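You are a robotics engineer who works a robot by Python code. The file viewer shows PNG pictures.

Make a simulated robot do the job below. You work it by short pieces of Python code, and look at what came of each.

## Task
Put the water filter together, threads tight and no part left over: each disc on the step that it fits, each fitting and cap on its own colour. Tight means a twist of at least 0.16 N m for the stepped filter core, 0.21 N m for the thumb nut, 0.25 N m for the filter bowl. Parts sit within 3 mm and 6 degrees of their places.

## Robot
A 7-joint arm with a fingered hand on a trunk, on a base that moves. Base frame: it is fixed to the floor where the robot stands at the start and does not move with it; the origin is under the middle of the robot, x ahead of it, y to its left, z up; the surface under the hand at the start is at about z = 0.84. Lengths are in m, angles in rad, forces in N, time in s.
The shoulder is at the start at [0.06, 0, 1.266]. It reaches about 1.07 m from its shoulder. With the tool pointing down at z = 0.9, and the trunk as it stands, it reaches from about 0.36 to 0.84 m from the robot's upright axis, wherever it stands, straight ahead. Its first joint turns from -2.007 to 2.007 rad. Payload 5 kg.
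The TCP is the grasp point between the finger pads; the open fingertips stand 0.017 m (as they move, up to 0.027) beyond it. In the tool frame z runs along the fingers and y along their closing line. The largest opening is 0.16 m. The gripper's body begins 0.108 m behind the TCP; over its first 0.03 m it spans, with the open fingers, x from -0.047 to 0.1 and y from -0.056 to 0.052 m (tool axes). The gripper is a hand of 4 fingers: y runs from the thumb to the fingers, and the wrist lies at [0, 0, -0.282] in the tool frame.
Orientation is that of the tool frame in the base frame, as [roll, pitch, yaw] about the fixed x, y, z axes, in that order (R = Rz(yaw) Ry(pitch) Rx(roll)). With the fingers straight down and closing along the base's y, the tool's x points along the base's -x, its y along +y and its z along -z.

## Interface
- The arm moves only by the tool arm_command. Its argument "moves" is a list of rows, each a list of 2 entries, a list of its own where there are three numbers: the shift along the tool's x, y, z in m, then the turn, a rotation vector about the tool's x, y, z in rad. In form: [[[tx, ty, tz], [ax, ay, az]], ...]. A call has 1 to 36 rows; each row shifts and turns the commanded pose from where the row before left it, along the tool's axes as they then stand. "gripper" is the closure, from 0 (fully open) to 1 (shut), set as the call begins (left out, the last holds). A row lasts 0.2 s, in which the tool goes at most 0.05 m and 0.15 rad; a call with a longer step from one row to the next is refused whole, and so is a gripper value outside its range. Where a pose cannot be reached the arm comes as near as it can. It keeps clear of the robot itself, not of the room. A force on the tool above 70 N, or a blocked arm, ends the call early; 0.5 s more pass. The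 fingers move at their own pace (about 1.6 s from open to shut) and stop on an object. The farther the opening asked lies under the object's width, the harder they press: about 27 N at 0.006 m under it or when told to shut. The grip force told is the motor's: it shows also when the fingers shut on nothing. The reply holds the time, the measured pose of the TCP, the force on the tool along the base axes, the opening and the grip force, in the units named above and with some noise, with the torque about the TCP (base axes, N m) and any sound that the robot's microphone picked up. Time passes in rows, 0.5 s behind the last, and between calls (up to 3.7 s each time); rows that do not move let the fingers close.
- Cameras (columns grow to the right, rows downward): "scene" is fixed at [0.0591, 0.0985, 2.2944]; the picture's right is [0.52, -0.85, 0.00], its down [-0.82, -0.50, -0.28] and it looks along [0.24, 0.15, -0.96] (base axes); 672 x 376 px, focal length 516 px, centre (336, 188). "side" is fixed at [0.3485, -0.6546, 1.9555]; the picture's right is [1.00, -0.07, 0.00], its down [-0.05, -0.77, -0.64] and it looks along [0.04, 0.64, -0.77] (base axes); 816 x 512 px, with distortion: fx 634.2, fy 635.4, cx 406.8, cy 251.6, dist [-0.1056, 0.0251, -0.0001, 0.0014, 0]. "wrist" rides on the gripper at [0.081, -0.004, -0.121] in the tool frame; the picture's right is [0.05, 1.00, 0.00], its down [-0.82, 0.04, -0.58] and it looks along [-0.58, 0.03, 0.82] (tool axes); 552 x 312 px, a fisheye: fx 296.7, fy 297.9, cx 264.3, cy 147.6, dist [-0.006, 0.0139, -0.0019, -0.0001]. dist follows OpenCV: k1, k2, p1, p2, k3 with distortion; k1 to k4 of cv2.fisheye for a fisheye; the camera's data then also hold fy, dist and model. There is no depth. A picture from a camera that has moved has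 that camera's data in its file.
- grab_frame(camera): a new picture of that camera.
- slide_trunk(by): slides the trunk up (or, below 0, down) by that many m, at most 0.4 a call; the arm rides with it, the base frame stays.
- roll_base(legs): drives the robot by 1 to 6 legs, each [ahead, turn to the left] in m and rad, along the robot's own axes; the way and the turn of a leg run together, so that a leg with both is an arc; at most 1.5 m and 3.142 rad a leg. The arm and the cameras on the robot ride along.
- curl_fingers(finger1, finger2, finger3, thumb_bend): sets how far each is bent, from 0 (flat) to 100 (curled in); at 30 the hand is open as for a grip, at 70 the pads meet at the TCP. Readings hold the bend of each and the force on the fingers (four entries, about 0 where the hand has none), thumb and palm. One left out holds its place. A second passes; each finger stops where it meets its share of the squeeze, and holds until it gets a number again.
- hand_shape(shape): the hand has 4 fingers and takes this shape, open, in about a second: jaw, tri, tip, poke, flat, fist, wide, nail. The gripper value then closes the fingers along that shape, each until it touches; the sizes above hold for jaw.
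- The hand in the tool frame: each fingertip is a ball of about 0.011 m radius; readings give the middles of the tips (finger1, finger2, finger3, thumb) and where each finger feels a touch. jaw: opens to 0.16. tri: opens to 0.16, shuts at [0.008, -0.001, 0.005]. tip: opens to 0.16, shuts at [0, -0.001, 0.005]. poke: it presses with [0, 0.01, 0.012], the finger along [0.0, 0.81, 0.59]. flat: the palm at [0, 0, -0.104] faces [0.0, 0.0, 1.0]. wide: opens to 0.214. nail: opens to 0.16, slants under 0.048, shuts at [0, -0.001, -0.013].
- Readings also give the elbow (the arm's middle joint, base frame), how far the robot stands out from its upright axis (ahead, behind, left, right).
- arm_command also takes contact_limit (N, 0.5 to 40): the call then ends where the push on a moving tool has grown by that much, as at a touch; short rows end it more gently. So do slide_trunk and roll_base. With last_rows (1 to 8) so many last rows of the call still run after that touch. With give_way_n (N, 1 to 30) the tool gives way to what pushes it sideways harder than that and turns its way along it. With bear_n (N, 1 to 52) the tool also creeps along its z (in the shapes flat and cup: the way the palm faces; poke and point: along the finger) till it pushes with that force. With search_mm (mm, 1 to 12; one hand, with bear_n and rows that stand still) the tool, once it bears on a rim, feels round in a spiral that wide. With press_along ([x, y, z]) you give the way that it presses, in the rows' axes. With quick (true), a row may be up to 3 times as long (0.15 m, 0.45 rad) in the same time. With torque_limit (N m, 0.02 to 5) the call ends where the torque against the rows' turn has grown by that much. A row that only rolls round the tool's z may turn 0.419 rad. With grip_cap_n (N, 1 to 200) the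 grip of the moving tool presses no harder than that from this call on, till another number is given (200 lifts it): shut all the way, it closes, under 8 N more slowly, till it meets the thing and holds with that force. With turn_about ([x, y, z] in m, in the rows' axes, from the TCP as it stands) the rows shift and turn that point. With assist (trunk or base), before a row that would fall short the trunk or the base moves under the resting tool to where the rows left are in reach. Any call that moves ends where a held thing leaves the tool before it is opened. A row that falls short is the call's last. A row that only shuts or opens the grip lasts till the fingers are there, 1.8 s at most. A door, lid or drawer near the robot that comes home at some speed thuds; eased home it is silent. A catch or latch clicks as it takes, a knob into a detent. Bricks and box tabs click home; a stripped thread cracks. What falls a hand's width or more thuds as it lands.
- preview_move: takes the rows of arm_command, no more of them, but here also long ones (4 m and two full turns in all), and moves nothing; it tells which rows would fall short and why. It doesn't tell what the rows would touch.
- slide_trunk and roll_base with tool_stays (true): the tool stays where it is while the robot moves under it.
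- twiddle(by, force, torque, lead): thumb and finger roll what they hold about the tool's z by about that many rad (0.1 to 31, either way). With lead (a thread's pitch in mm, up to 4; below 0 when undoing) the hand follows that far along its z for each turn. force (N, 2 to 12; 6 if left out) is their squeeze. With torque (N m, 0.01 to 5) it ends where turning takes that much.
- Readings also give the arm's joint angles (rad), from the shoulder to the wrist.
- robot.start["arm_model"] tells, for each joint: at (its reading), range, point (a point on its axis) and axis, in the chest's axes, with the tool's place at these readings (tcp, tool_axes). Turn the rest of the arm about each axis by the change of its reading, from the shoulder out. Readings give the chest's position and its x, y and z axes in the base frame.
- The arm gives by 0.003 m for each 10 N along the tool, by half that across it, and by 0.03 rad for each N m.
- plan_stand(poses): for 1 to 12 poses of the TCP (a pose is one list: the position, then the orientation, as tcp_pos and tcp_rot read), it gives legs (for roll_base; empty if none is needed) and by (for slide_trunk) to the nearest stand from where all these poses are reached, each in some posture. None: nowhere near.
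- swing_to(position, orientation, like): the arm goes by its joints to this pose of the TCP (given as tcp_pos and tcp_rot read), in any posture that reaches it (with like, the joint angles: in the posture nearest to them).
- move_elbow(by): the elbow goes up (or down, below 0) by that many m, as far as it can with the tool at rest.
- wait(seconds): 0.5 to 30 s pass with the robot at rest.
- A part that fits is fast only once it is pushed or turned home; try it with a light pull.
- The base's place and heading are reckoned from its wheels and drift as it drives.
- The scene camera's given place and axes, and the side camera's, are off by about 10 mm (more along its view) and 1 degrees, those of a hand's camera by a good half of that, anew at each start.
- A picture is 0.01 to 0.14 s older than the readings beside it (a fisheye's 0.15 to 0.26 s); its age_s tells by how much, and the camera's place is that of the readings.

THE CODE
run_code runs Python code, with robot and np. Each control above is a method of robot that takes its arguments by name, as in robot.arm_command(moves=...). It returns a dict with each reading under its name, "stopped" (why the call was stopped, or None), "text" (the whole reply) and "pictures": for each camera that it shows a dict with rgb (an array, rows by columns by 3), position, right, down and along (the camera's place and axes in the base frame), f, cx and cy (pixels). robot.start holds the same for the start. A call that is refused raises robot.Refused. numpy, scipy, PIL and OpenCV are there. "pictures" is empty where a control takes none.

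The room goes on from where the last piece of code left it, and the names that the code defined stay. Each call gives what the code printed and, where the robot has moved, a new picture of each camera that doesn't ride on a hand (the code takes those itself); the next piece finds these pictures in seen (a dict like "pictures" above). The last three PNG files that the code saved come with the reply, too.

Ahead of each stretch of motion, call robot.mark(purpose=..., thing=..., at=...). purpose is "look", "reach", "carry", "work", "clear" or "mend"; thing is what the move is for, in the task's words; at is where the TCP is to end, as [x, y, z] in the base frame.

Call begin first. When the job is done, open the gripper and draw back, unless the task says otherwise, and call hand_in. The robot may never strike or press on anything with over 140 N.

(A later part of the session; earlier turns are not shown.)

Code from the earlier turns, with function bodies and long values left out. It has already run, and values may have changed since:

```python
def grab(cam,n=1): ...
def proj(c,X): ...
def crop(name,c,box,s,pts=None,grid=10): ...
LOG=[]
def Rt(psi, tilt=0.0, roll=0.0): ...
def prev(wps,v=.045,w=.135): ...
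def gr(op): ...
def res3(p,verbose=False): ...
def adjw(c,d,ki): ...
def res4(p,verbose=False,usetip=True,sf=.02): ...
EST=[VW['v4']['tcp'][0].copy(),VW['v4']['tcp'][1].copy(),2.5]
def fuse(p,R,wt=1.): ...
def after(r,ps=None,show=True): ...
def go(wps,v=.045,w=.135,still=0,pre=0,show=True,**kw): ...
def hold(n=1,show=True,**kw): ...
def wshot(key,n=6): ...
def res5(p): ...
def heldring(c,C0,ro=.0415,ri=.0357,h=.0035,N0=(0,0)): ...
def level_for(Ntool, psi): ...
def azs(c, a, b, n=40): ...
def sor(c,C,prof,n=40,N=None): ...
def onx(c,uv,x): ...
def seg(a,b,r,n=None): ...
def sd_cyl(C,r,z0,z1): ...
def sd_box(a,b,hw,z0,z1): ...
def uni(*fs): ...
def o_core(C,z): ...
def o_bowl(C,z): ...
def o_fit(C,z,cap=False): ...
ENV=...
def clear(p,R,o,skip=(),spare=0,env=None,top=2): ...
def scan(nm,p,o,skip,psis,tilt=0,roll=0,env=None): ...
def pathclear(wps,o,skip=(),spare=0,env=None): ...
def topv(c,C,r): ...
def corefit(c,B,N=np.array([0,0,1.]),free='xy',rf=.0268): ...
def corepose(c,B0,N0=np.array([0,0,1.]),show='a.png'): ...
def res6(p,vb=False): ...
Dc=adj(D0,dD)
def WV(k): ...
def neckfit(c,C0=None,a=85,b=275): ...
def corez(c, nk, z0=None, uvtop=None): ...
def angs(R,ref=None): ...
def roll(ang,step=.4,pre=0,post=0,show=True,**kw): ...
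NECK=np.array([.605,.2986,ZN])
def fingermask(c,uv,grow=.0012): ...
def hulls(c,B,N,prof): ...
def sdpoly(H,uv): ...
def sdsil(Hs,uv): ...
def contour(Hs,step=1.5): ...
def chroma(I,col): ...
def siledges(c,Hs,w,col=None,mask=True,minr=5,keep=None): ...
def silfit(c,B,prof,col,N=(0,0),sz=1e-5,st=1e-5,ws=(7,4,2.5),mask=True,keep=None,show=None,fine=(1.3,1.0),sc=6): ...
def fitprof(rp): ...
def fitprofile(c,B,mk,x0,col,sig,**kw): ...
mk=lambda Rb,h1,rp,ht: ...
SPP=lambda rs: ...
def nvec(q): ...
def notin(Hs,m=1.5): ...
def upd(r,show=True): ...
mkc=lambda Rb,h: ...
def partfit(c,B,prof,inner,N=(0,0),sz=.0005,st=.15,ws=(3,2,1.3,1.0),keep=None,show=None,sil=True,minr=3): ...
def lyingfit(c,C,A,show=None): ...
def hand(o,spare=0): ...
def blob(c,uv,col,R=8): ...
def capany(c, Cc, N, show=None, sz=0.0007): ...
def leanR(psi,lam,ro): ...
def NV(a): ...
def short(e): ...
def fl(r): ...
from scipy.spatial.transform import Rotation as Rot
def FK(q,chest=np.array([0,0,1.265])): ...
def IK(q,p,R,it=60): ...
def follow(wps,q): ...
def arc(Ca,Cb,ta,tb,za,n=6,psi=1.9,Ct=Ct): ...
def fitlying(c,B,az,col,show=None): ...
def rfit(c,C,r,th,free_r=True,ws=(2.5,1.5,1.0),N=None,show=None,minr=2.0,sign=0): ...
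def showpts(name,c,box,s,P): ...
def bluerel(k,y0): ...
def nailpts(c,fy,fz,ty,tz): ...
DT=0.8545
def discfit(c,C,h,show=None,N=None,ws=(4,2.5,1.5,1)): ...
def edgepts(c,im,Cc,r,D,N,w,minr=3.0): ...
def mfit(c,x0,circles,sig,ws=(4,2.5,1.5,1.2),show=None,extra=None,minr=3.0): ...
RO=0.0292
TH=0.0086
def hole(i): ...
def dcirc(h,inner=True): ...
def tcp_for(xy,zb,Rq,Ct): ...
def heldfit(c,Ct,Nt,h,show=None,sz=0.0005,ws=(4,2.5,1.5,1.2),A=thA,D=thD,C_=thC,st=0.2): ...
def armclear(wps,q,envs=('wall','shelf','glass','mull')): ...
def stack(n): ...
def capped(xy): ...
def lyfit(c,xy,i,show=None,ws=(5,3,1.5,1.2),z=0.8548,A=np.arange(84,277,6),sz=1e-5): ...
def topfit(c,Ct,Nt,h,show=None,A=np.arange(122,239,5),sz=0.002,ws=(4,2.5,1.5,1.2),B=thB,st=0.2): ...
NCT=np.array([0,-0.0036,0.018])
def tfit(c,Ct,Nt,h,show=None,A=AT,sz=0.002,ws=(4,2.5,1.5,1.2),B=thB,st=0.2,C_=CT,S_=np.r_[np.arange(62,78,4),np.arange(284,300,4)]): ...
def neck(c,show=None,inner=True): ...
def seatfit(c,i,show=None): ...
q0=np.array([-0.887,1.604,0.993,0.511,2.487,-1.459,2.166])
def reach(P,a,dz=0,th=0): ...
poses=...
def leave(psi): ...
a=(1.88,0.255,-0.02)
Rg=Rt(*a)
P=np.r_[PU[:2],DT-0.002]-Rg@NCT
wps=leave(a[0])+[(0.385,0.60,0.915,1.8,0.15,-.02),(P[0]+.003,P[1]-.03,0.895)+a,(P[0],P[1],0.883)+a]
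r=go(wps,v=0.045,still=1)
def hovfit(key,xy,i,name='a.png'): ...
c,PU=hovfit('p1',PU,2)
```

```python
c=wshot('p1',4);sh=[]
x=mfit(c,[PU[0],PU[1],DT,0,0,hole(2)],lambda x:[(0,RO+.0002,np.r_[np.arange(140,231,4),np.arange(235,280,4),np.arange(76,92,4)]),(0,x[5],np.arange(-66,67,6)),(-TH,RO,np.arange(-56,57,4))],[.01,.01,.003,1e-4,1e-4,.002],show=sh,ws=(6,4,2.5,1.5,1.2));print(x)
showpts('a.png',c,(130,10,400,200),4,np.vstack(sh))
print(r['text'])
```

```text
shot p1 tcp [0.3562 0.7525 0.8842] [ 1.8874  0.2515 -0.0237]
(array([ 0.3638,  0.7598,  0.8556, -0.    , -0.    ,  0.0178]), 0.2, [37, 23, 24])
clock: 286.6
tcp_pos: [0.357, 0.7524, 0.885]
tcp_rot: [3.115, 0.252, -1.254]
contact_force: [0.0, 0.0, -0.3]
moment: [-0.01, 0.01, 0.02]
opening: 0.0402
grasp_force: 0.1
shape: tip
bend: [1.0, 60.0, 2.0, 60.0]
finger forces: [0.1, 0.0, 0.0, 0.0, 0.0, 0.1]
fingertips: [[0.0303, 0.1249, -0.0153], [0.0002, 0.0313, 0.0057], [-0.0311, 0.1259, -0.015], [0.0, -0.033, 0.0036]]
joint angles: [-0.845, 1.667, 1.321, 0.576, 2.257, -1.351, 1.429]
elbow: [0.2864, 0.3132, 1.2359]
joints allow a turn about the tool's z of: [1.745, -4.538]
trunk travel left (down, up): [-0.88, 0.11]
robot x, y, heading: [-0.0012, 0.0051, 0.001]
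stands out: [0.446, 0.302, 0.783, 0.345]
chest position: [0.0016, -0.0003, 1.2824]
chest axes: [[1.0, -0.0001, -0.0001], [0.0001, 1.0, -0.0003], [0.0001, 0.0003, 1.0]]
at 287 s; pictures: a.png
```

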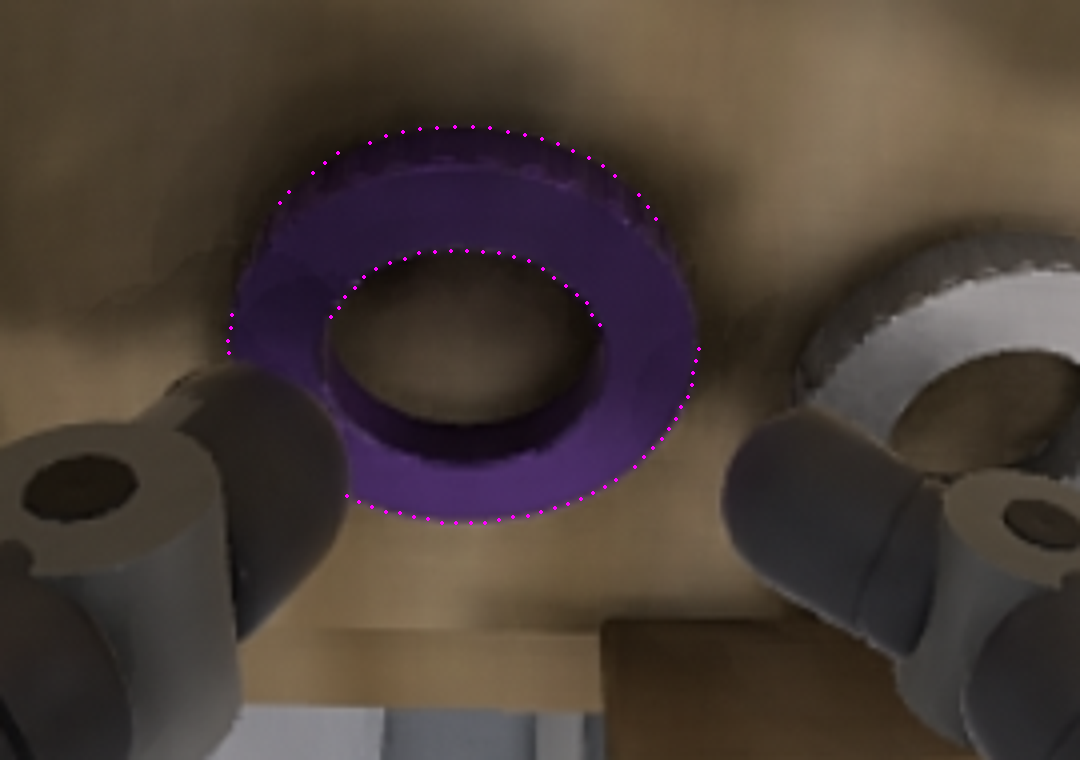

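```python
PU=np.array([0.3637,0.7603,0.8548]);DT=0.8548
a=(1.86,0.275,-0.02);Rg=Rt(*a);P=np.r_[PU[:2],DT-0.002]-Rg@NCT
d=P-EST[0]
r=go([(EST[0][0]+d[0]*.75,EST[0][1]+d[1]*.75,0.8785)+a],still=2);print(r['joint angles'],r['chest position'])
def hov2(key,xy,i,name='a.png',sz=0.0005,ws=(5,2.5,1.5,1.2)):
    c=wshot(key,3);sh=[];h=hole(i)
    x=mfit(c,[xy[0],xy[1],DT,0,0,h],lambda x:[(0,RO+.0002,np.arange(142,219,4)),(0,x[5],np.arange(-66,67,6)),(-TH,RO,np.arange(-56,57,4))],[.01,.01,sz,1e-4,1e-4,.002],show=sh,ws=ws)
    showpts(name,c,(130,10,400,200),4,np.vstack(sh));p,R=c['tcp']
    off=R.T@(np.r_[x[0][:2],(p+R@NCT)[2]]-p)-NCT
    print('disc',x,'hole expected %.4f'%h,'off',off);return c,x[0][:3].copy(),off
c,PU,off=hov2('p2',PU,2)
```

```text
t 287.5 stop: None | pos [0.3618 0.7549 0.8779] psi/tilt [ 1.862  0.28  -0.021] F [0.0, 0.1, -0.5] M [0.0, 0.01, 0.01] open 0.0402 grip 0.0
[-0.815, 1.676, 1.344, 0.613, 2.215, -1.309, 1.449] [0.0011, 0.0004, 1.2793]
shot p2 tcp [0.3616 0.7552 0.8783] [ 1.8611  0.2804 -0.0202]
disc (array([ 0.3636,  0.7597,  0.8536, -0.    ,  0.    ,  0.0179]), 0.2, [20, 23, 24]) hole expected 0.0181 off [ 0.0012  0.     -0.0004]
at 287 s; pictures: scene, side, a.png
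```

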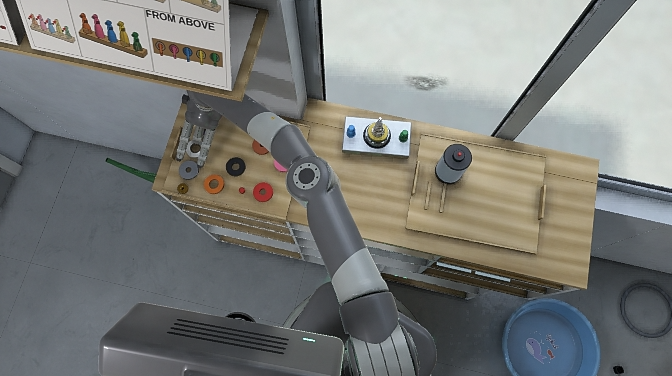

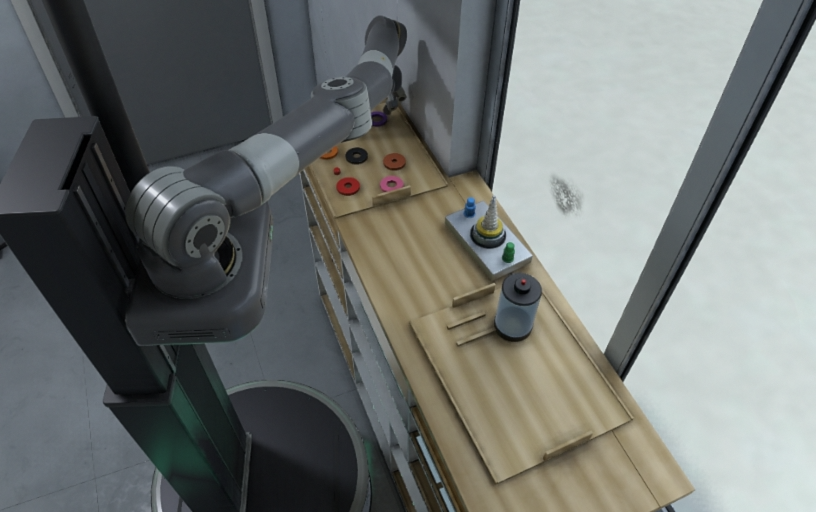

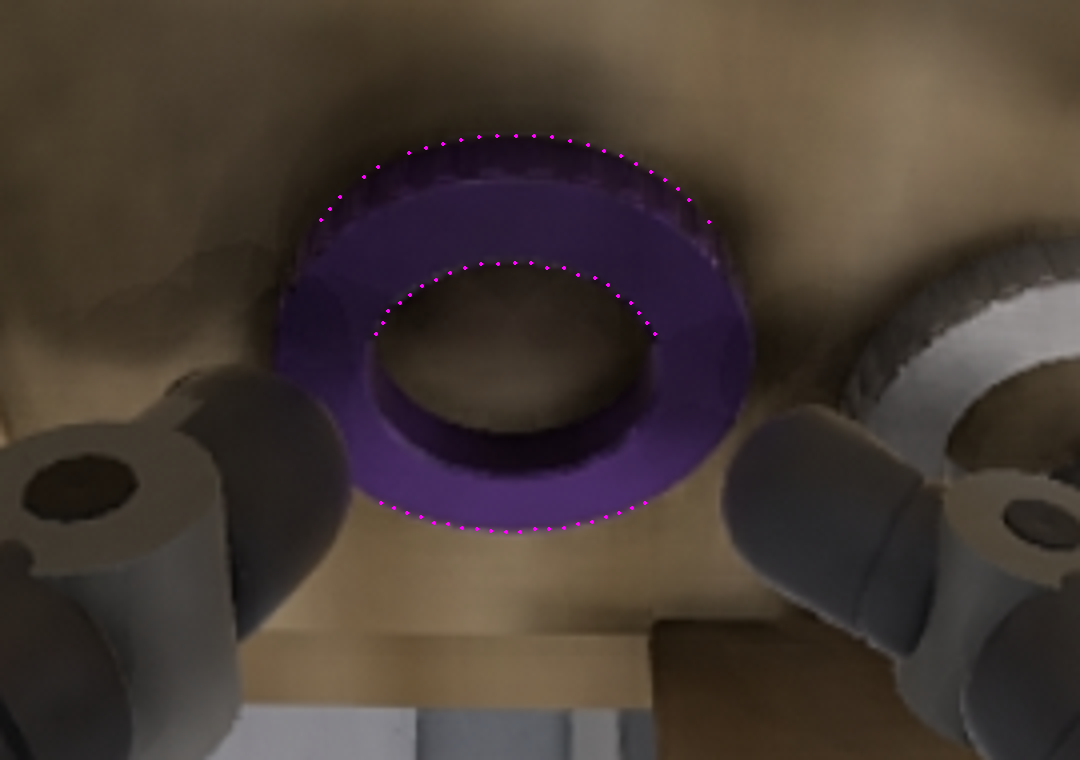

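```python
def touch_close(c,off,a,xb=0.0):
    p,R=c['tcp'];ft=np.array(LOG[-1]['fingertips']);nc=(ft[1,1]-0.0005+ft[3,1]-0.0035)/2
    Q=p+R@np.array([off[0]+xb,off[1]+NCT[1]-nc,0])
    r=go([(Q[0],Q[1],0.8745)+a,(Q[0],Q[1],0.864)+a] if p[2]>0.8775 else [(Q[0],Q[1],0.864)+a],v=0.0035,contact_limit=3);fl(r)
    if r['stopped'] and r['tcp_pos'][2]<0.8728:
        dn=list(R.T@np.array([0,0,-0.0008]))
        r=after(robot.arm_command(moves=[[dn,[-0.006,0,0]]]+[[[0,0,0],[0,0,0]]]*5,gripper=1,grip_cap_n=7));fl(r)
    return r
r=touch_close(c,off,a,0.0004);print(r['fingertips'])
c=wshot('p3',2);crop('a.png',c,(130,10,400,200),4)
```

```text
t 289.0 stop: stopped in row 5: the force on the tool changed by as much as was asked; the commanded pose now lies on the row's line, as far along as the tool got | pos [0.3633 0.7544 0.8698] psi/tilt [ 1.852  0.273 -0.015] F [-0.5, 0.5, 1.9] M [0.02, -0.07, 0.02] open 0.0408 grip 0.0
['bend: [1.0, 60.0, 2.0, 60.0]', 'finger forces: [0.0, 0.0, 0.0, 0.0, 1.6, 0.0]', 'touch: [-, -, -, [0.0017, -0.0296, 0.0143]]']
t 290.7 stop: None | pos [0.363  0.754  0.8703] psi/tilt [ 1.86   0.274 -0.027] F [-0.7, 0.7, 4.6] M [0.02, 0.01, 0.06] open 0.0322 grip 7.2
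['mean force: [-0.39, 0.18, 4.75]', 'bend: [13.0, 60.0, 16.0, 63.0]', 'finger forces: [0.0, 7.8, 0.0, 0.0, 7.9, 0.0]', 'touch: [-, [-0.0009, 0.0291, 0.0181], -, [0.0016, -0.027, 0.0163]]']
[[0.0306, 0.1104, -0.0028], [0.0005, 0.031, 0.0066], [-0.0301, 0.1086, -0.0031], [0.0002, -0.0251, 0.0037]]
shot p3 tcp [0.363  0.7541 0.8705] [ 1.8594  0.2741 -0.0259]
at 291 s; pictures: scene, side, a.png
```

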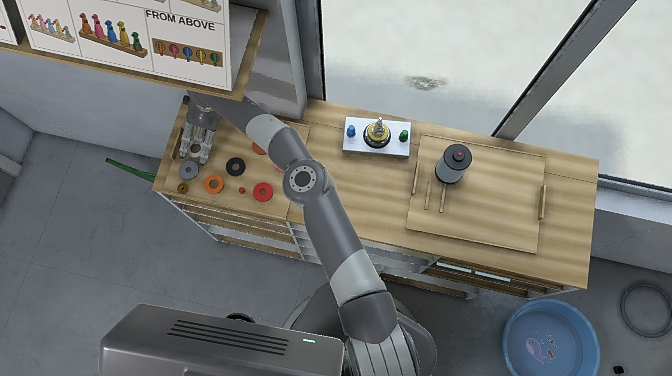

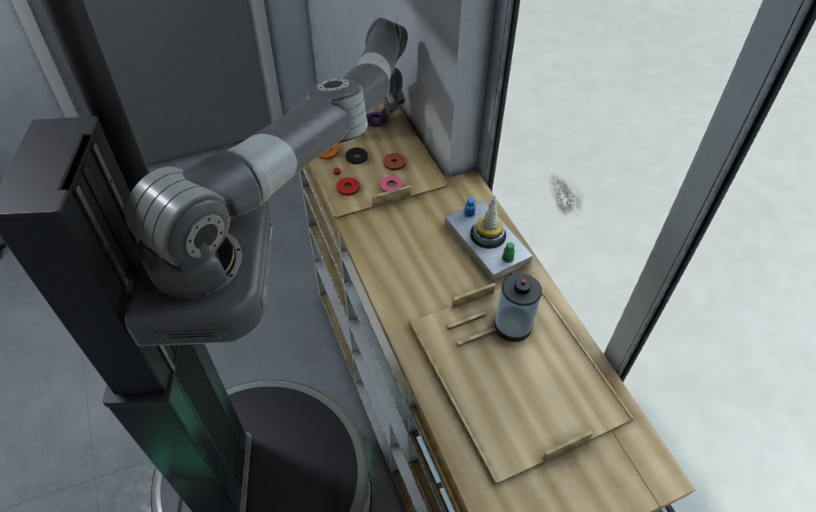

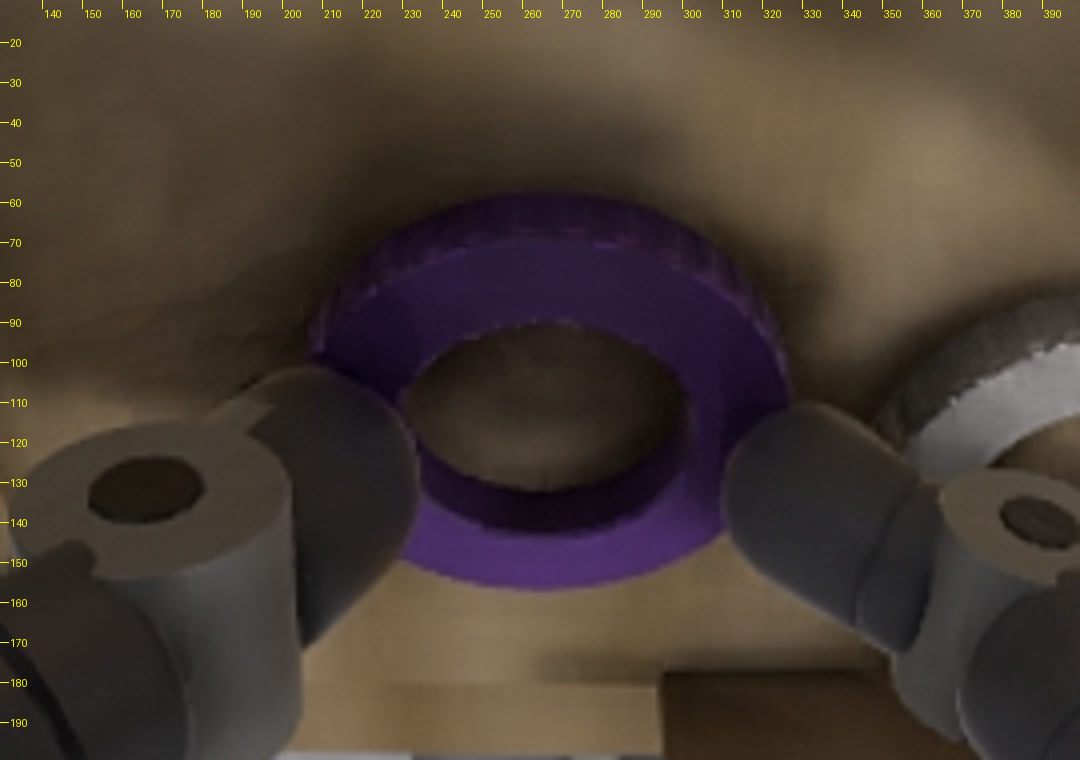

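```python
robot.mark(purpose='carry',thing='purple disc',at=[0.605,0.2986,0.94])
z0=EST[0][2]
r=go([(0.381,0.695,z0+0.0003,1.8,0.06,-0.022)],v=0.016);fl(r)
c=wshot('p4',2);crop('a.png',c,(130,10,400,200),4)
if r['grasp_force']>4 and r['opening']>0.028:
    r=go([(0.381,0.693,z0+0.014,1.8,0.06,-0.022)],v=0.007,still=1);fl(r)
    c=wshot('p5',3);sh=[]
    Ct=np.array([0,0,0.016]);Nt=np.array([-0.06,0.02,-1.]);Nt/=np.linalg.norm(Nt)
    x,Ct,Nt,e,n=tfit(c,Ct,Nt,hole(2),sh,sz=0.0005,ws=(6,4,2.5,1.5,1.2));print(x,Ct,Nt,e,n)
    showpts('b.png',c,(130,10,400,200),4,np.vstack(sh))
```

```text
t 292.1 stop: None | pos [0.3818 0.6957 0.871 ] psi/tilt [ 1.795  0.067 -0.02 ] F [-0.8, 0.8, 5.2] M [-0.02, 0.07, -0.03] open 0.0313 grip 7.4
['bend: [24.0, 60.0, 26.0, 63.0]', 'finger forces: [0.1, 8.2, 0.0, 0.0, 7.6, 0.0]', 'touch: [-, [-0.0015, 0.0287, 0.0181], -, [0.0018, -0.0271, 0.0187]]']
shot p4 tcp [0.3812 0.6954 0.8709] [ 1.7953  0.0666 -0.0189]
t 293.3 stop: None | pos [0.3804 0.6922 0.883 ] psi/tilt [ 1.803  0.056 -0.022] F [0.4, 0.1, 0.4] M [-0.05, -0.05, 0.0] open 0.0331 grip 3.3
['bend: [17.0, 61.0, 16.0, 63.0]', 'finger forces: [0.0, 3.1, 0.0, 0.1, 3.3, 0.1]', 'touch: [-, [-0.0022, 0.0293, 0.0186], -, [0.0028, -0.0291, 0.0181]]']
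shot p5 tcp [0.3805 0.6929 0.8829] [ 1.8025  0.0557 -0.0221]
[0.3808 0.6945 0.8668 0.0061 0.0215] [-0.0005 -0.001   0.0161] [-0.0751  0.0111 -0.9971] 0.14 [21, 20, 23]
at 293 s; pictures: scene, side, a.png, b.png
```

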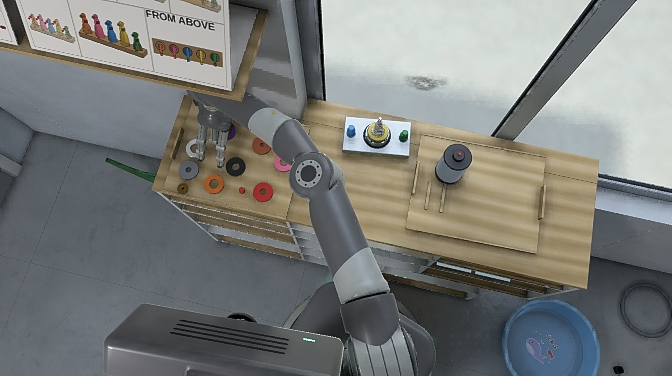

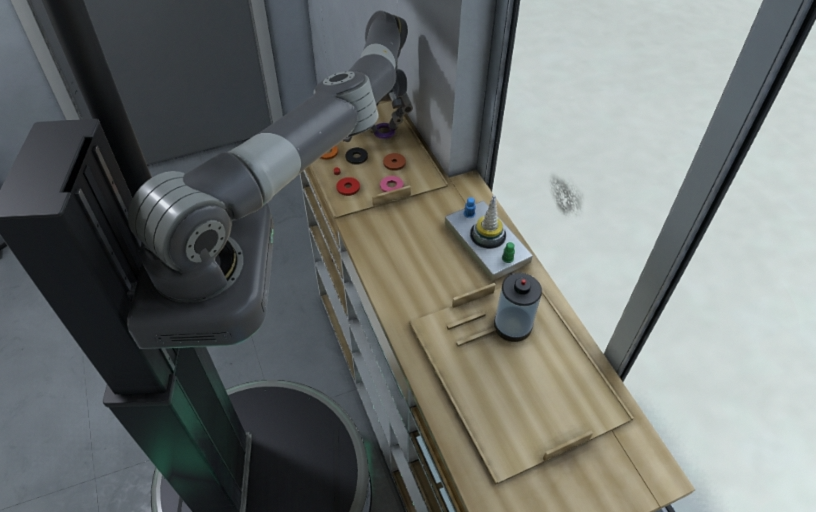

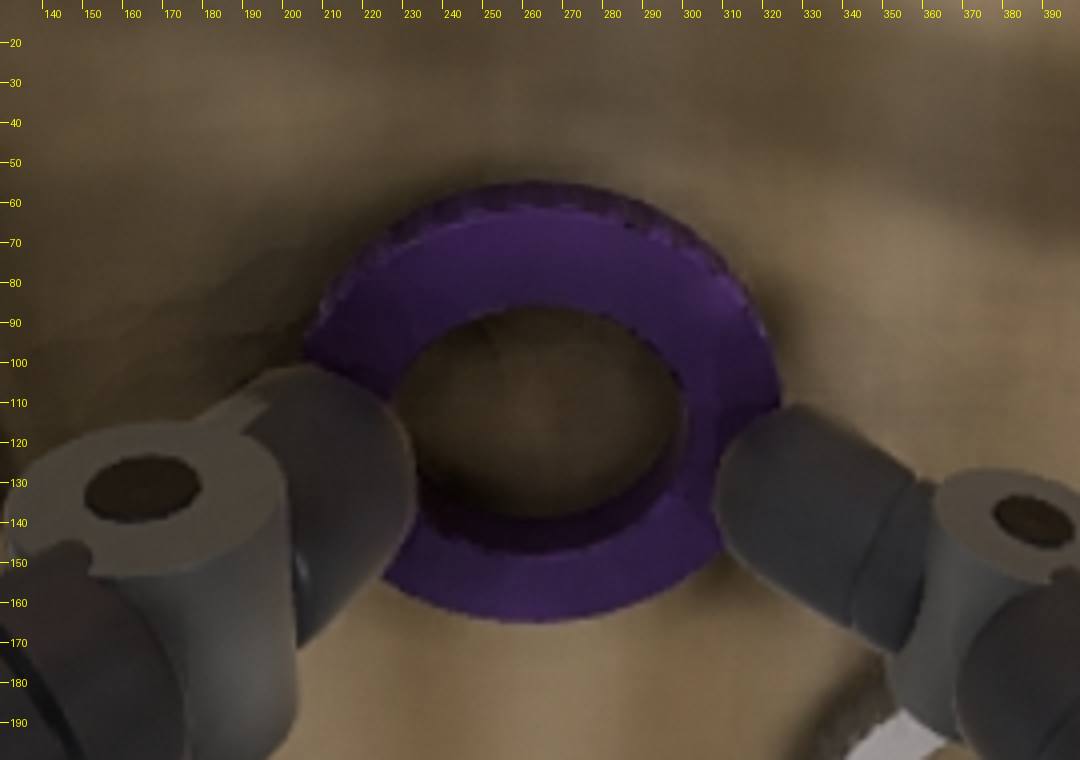

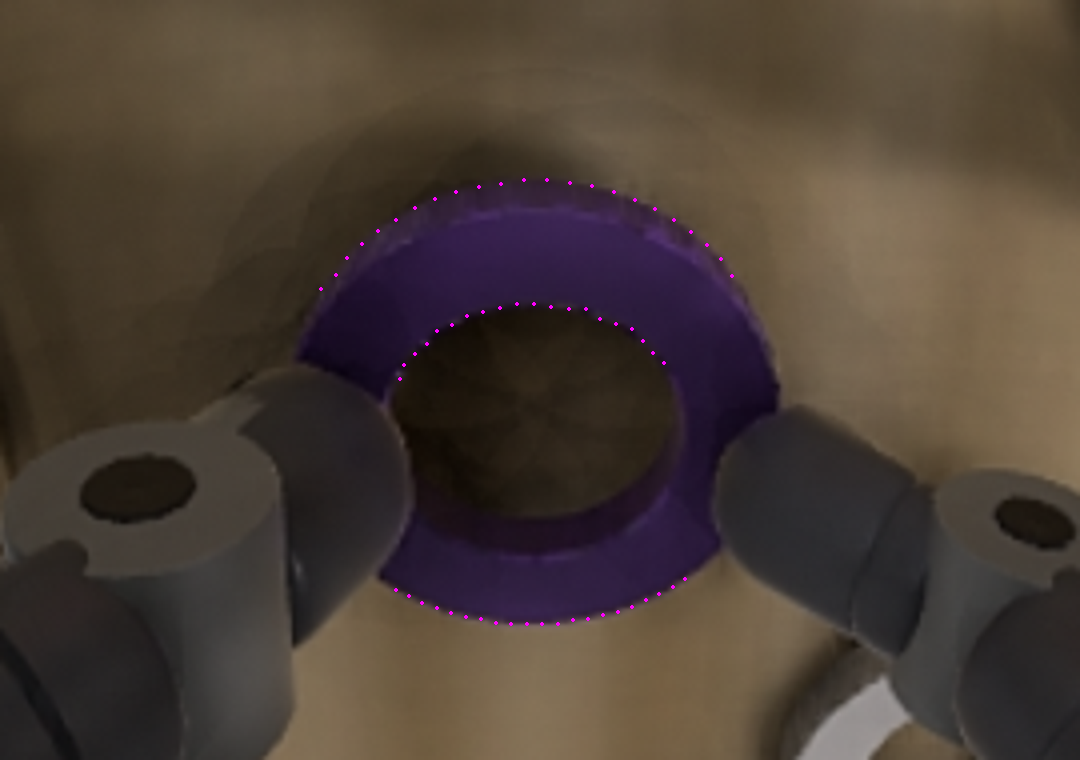

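```python
ENV.pop('purple',None)
r=go([(0.39,0.66,0.892,1.72,0.06,-.02)],v=0.018,pre=1,gripper=1,grip_cap_n=7.5);fl(r)
if r['grasp_force']>5:
    lv=level_for(Nt,1.3);a=(1.3,float(lv[0]),float(lv[1]));Rq=Rt(*a)
c=wshot('p6',2);x,Ct2,Nt2,e,n=tfit(c,Ct,Nt,hole(2),None,sz=0.002);print(x,Ct2,Nt2,e,n)
```

```text
t 294.6 stop: None | pos [0.3886 0.6598 0.8912] psi/tilt [ 1.718  0.057 -0.025] F [-0.2, 0.5, 0.3] M [-0.02, 0.03, -0.03] open 0.0331 grip 3.4
['bend: [16.0, 61.0, 16.0, 63.0]', 'finger forces: [0.0, 3.0, 0.0, 0.1, 3.1, 0.0]', 'touch: [-, [-0.0016, 0.0284, 0.0179], -, [0.0028, -0.0296, 0.0185]]']
shot p6 tcp [0.3894 0.6599 0.8914] [ 1.7173  0.0571 -0.024 ]
[0.3901 0.6615 0.8751 0.0235 0.0196] [-0.0006 -0.0013  0.0163] [-0.073  -0.0022 -0.9973] 0.19 [21, 20, 23]
at 295 s; pictures: scene, side
```

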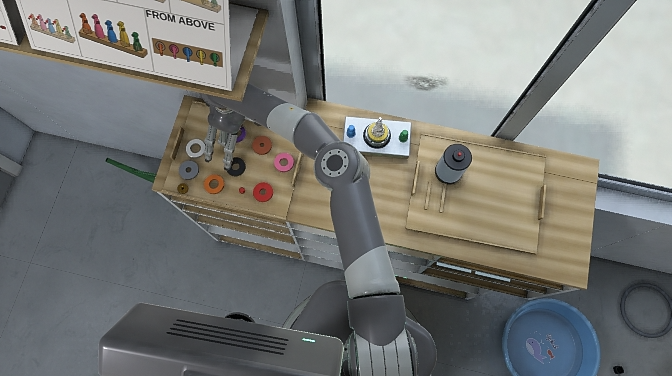

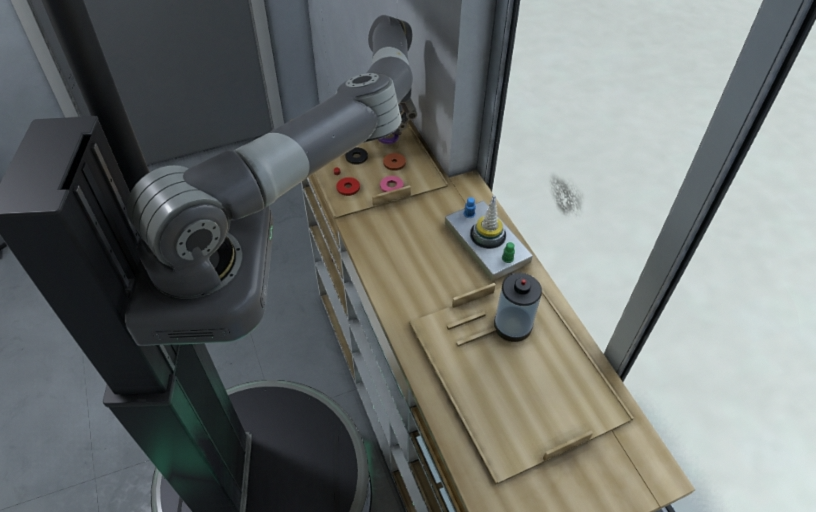

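```python
r=go([(0.425,0.56,0.912,1.5,0.06,-.02),(0.485,0.42,0.94,1.33,0.06,-.02)],v=0.024,still=1,gripper=1,grip_cap_n=11);fl(r)
c=wshot('p7',3);sh=[];x,Ct2,Nt2,e,n=tfit(c,Ct,Nt,hole(2),sh,sz=0.002);print(x,Ct2,Nt2,e,n)
showpts('b.png',c,(130,10,400,200),4,np.vstack(sh))
```

```text
t 297.5 stop: None | pos [0.4853 0.4203 0.9402] psi/tilt [ 1.336  0.062 -0.021] F [-0.3, 0.2, -0.5] M [0.0, -0.01, -0.02] open 0.0318 grip 5.4
['bend: [23.0, 61.0, 23.0, 63.0]', 'finger forces: [0.0, 3.9, 0.0, 0.1, 4.2, 0.0]', 'touch: [-, [-0.002, 0.0273, 0.0184], -, [0.0021, -0.0302, 0.0191]]']
shot p7 tcp [0.4851 0.4203 0.9403] [ 1.3348  0.0627 -0.0204]
[0.4865 0.4218 0.9241 0.0131 0.0035] [-0.0007 -0.0013  0.0163] [-0.0691  0.0085 -0.9976] 0.14 [21, 21, 23]
at 298 s; pictures: scene, side, b.png
```

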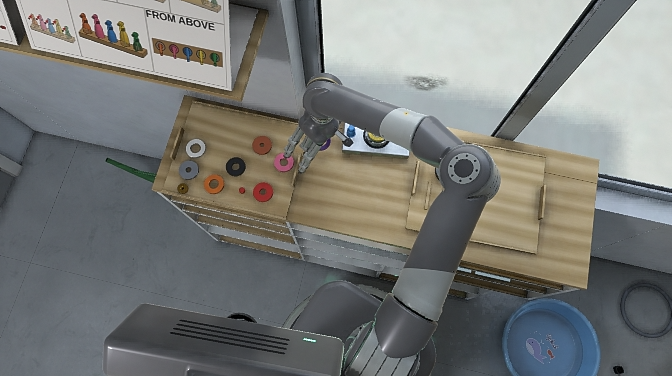

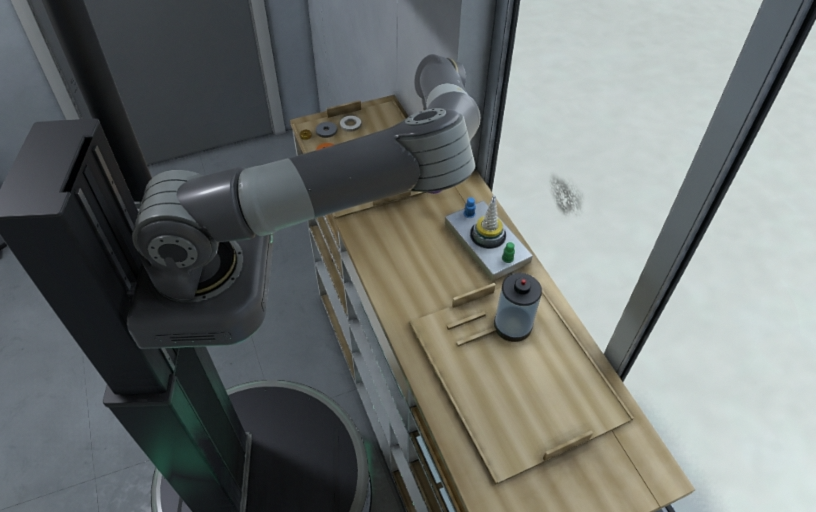

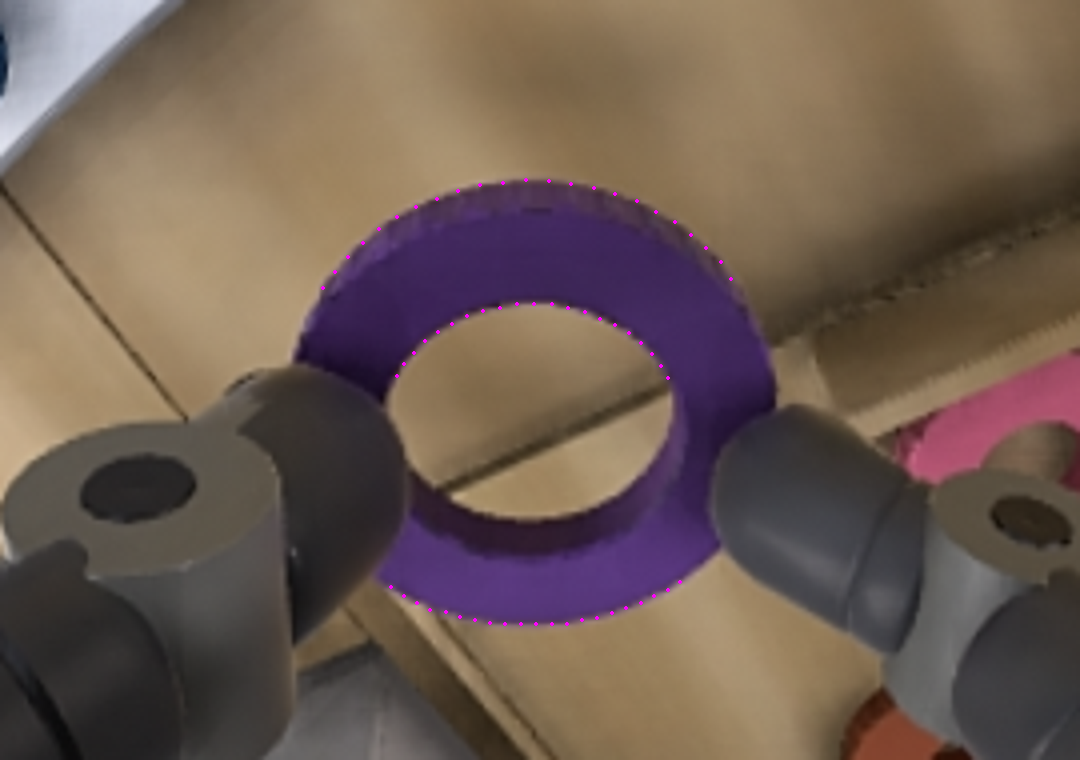

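```python
def seatz(i): return 0.8876+0.009*i
def overcore(i,Ct,Nt,first,v=0.028):
    lv=level_for(Nt,1.3);a=(1.3,float(lv[0]),float(lv[1]));Rq=Rt(*a)
    Q=tcp_for(NECK,1.004,Rq,Ct)
    wps=list(first)+[(0.53,0.37,1.005)+a,(Q[0]-0.034,Q[1]+0.034,Q[2]+0.001)+a]
    zb=seatz(i)+0.028
    if zb<0.975: wps+=[(Q[0]-0.004,Q[1]+0.004,Q[2])+a,(Q[0],Q[1],Q[2]-0.016)+a,tuple(tcp_for(NECK,zb,Rq,Ct))+a]
    else: wps+=[(Q[0]-0.008,Q[1]+0.008,Q[2])+a,tuple(tcp_for(NECK,0.999,Rq,Ct))+a]
    pc=pathclear(wps,0.031,('floor',),spare=1);print(pc)
    r=go(wps,v=v,still=1);fl(r);return r,a
def centre(key,i,Ct,Nt,name='b.png'):
    c=wshot(key,3);sh=[]
    x,Ct2,Nt2,e,n=tfit(c,Ct,Nt,hole(i),sh,sz=0.0003,A=np.r_[np.arange(136,160,3),np.arange(202,226,3)],ws=(2.5,1.5,1.2),st=0.03)
    xn=neck(c,sh,inner=False);d=xn[0][:2]-x[:2];print('held',x,Ct2,Nt2,e,n,'neck',xn,'delta',d)
    showpts(name,c,(150,0,380,230),4,np.vstack(sh));return c,x,d
def setdown(i,x,d,a,nm,key):
    zb=max(seatz(i)+0.0025,0.913);Q=EST[0]+np.r_[d,0];dz=zb-(x[2]-TH)
    r=go([(Q[0],Q[1],Q[2]+dz*0.35)+a,(Q[0],Q[1],Q[2]+dz)+a],v=0.008);fl(r)
    if abs(r['contact_force'][2])>3: print('force - not released');return r
    zu=max(0.965,Q[2]+dz+0.018)
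    robot.mark(purpose='clear',thing=nm+' disc',at=[float(Q[0]),float(Q[1]),float(zu)])
    r=go([(Q[0],Q[1],zu)+a],v=0.014,pre=2,gripper=gr(.040),grip_cap_n=9)
    c=wshot(key,3);sh=[];print(seatfit(c,i,sh));showpts('a.png',c,(150,0,380,230),4,np.vstack(sh));stack(i+1);return r
Ct,Nt=Ct2,Nt2
r,a=overcore(2,Ct,Nt,[])
c,x,d=centre('p8',2,Ct,Nt)
if r['grasp_force']>2 and np.abs(d).max()<0.003:
    r=setdown(2,x,d+[0.0006,-0.0002],a,'purple','p9')
```

```text
((4.5, 'th', 'core'), array([0.603, 0.297, 0.958]))
t 300.2 stop: None | pos [0.6044 0.2963 0.9593] psi/tilt [ 1.297  0.068 -0.008] F [-0.2, -0.2, 0.2] M [0.02, 0.0, -0.02] open 0.0316 grip 5.0
['bend: [23.0, 61.0, 23.0, 63.0]', 'finger forces: [0.0, 4.2, 0.0, 0.0, 4.2, 0.0]', 'touch: [-, [-0.0026, 0.028, 0.0185], -, [0.0026, -0.0299, 0.0187]]']
shot p8 tcp [0.6037 0.2964 0.9593] [ 1.297   0.0675 -0.0071]
held [ 0.6054  0.2978  0.9427 -0.0136 -0.0043] [-0.0007 -0.0014  0.0166] [-0.0597  0.019  -0.998 ] 0.23 [15, 18, 21] neck (array([ 0.6048,  0.2986,  0.8914, -0.    ,  0.    ]), 0.29, [32]) delta [-0.0006  0.0007]
t 301.4 stop: None | pos [0.6032 0.2977 0.9388] psi/tilt [ 1.299  0.065 -0.007] F [0.3, -1.0, 0.4] M [-0.01, 0.0, 0.0] open 0.0316 grip 4.8
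['bend: [23.0, 61.0, 23.0, 63.0]', 'finger forces: [0.0, 4.2, 0.0, 0.1, 4.4, 0.1]', 'touch: [-, [-0.003, 0.0282, 0.0184], -, [0.0016, -0.0291, 0.0182]]']
t 303.2 stop: None | pos [0.6036 0.2949 0.9649] psi/tilt [ 1.298  0.08  -0.008] F [0.4, -0.6, 0.5] M [0.03, 0.01, 0.02] open 0.0397 grip 0.0
shot p9 tcp [0.6035 0.2961 0.9651] [ 1.2978  0.0801 -0.0072]
('dz 0.0071 tilt [-0.034 -0.201]', (0.4, [24, 20]), array([0.6048, 0.2992]))
at 303 s; pictures: scene, side, b.png, a.png
```

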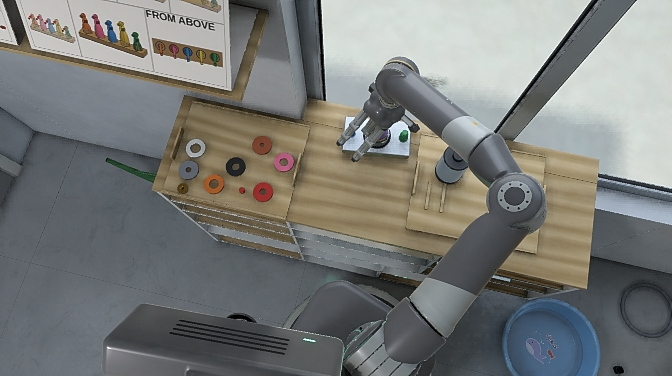

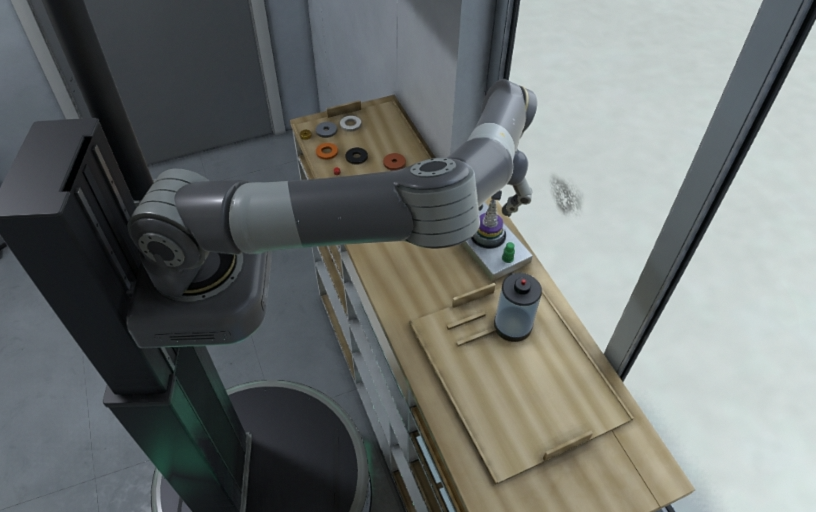

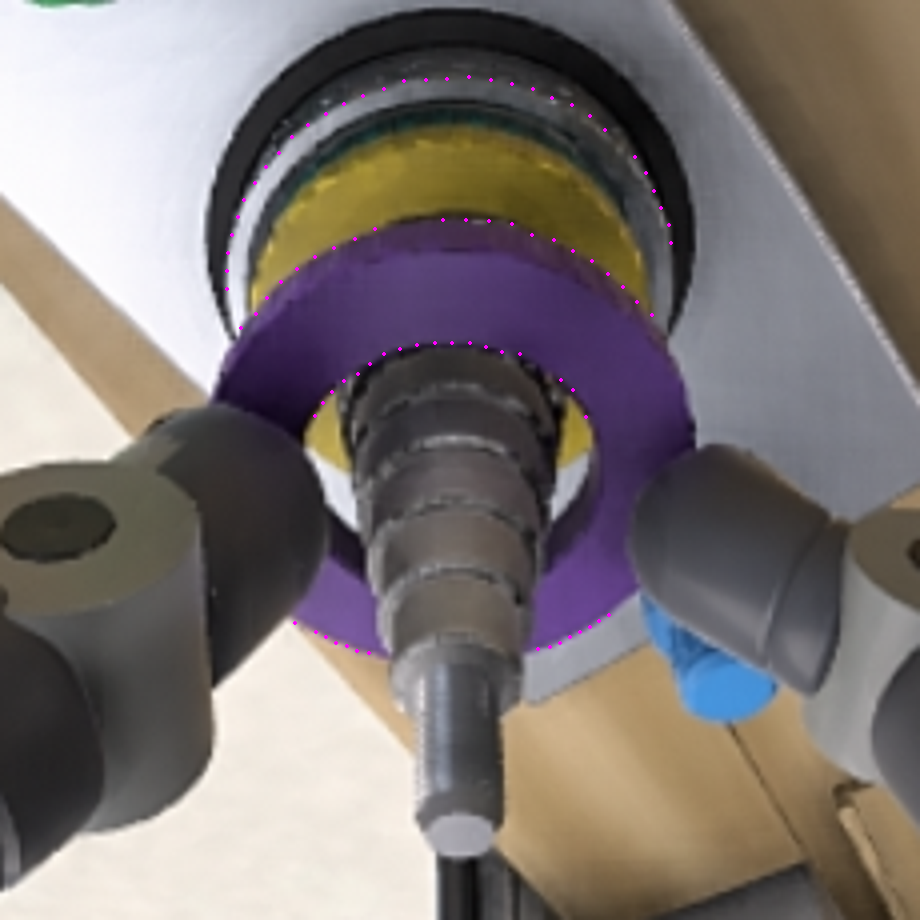

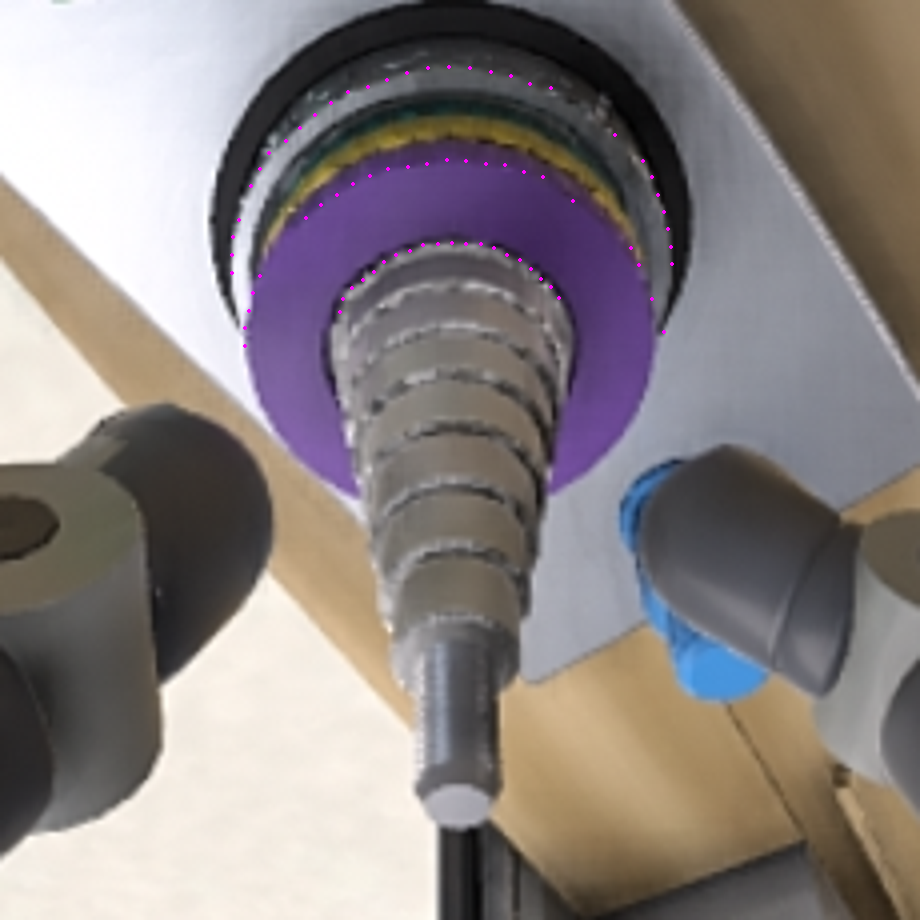

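```python
c=wshot('p10',6)
crop('a.png',c,(170,60,370,240),5)
s=grab('side',8);S=dict(Dc,rgb=s['rgb']);uv=proj(S,np.array([[0.605,0.2986,0.915]]))[0];print(uv)
u,v=int(uv[0]),int(uv[1]);crop('b.png',S,(u-35,v-35,u+35,v+30),14)
crop('c.png',WV('y12'),(170,60,370,240),5)
```

```text
shot p10 tcp [0.6034 0.2962 0.9652] [ 1.298   0.0802 -0.0069]
[489.7498 221.3836]
at 303 s; pictures: a.png, b.png, c.png
```

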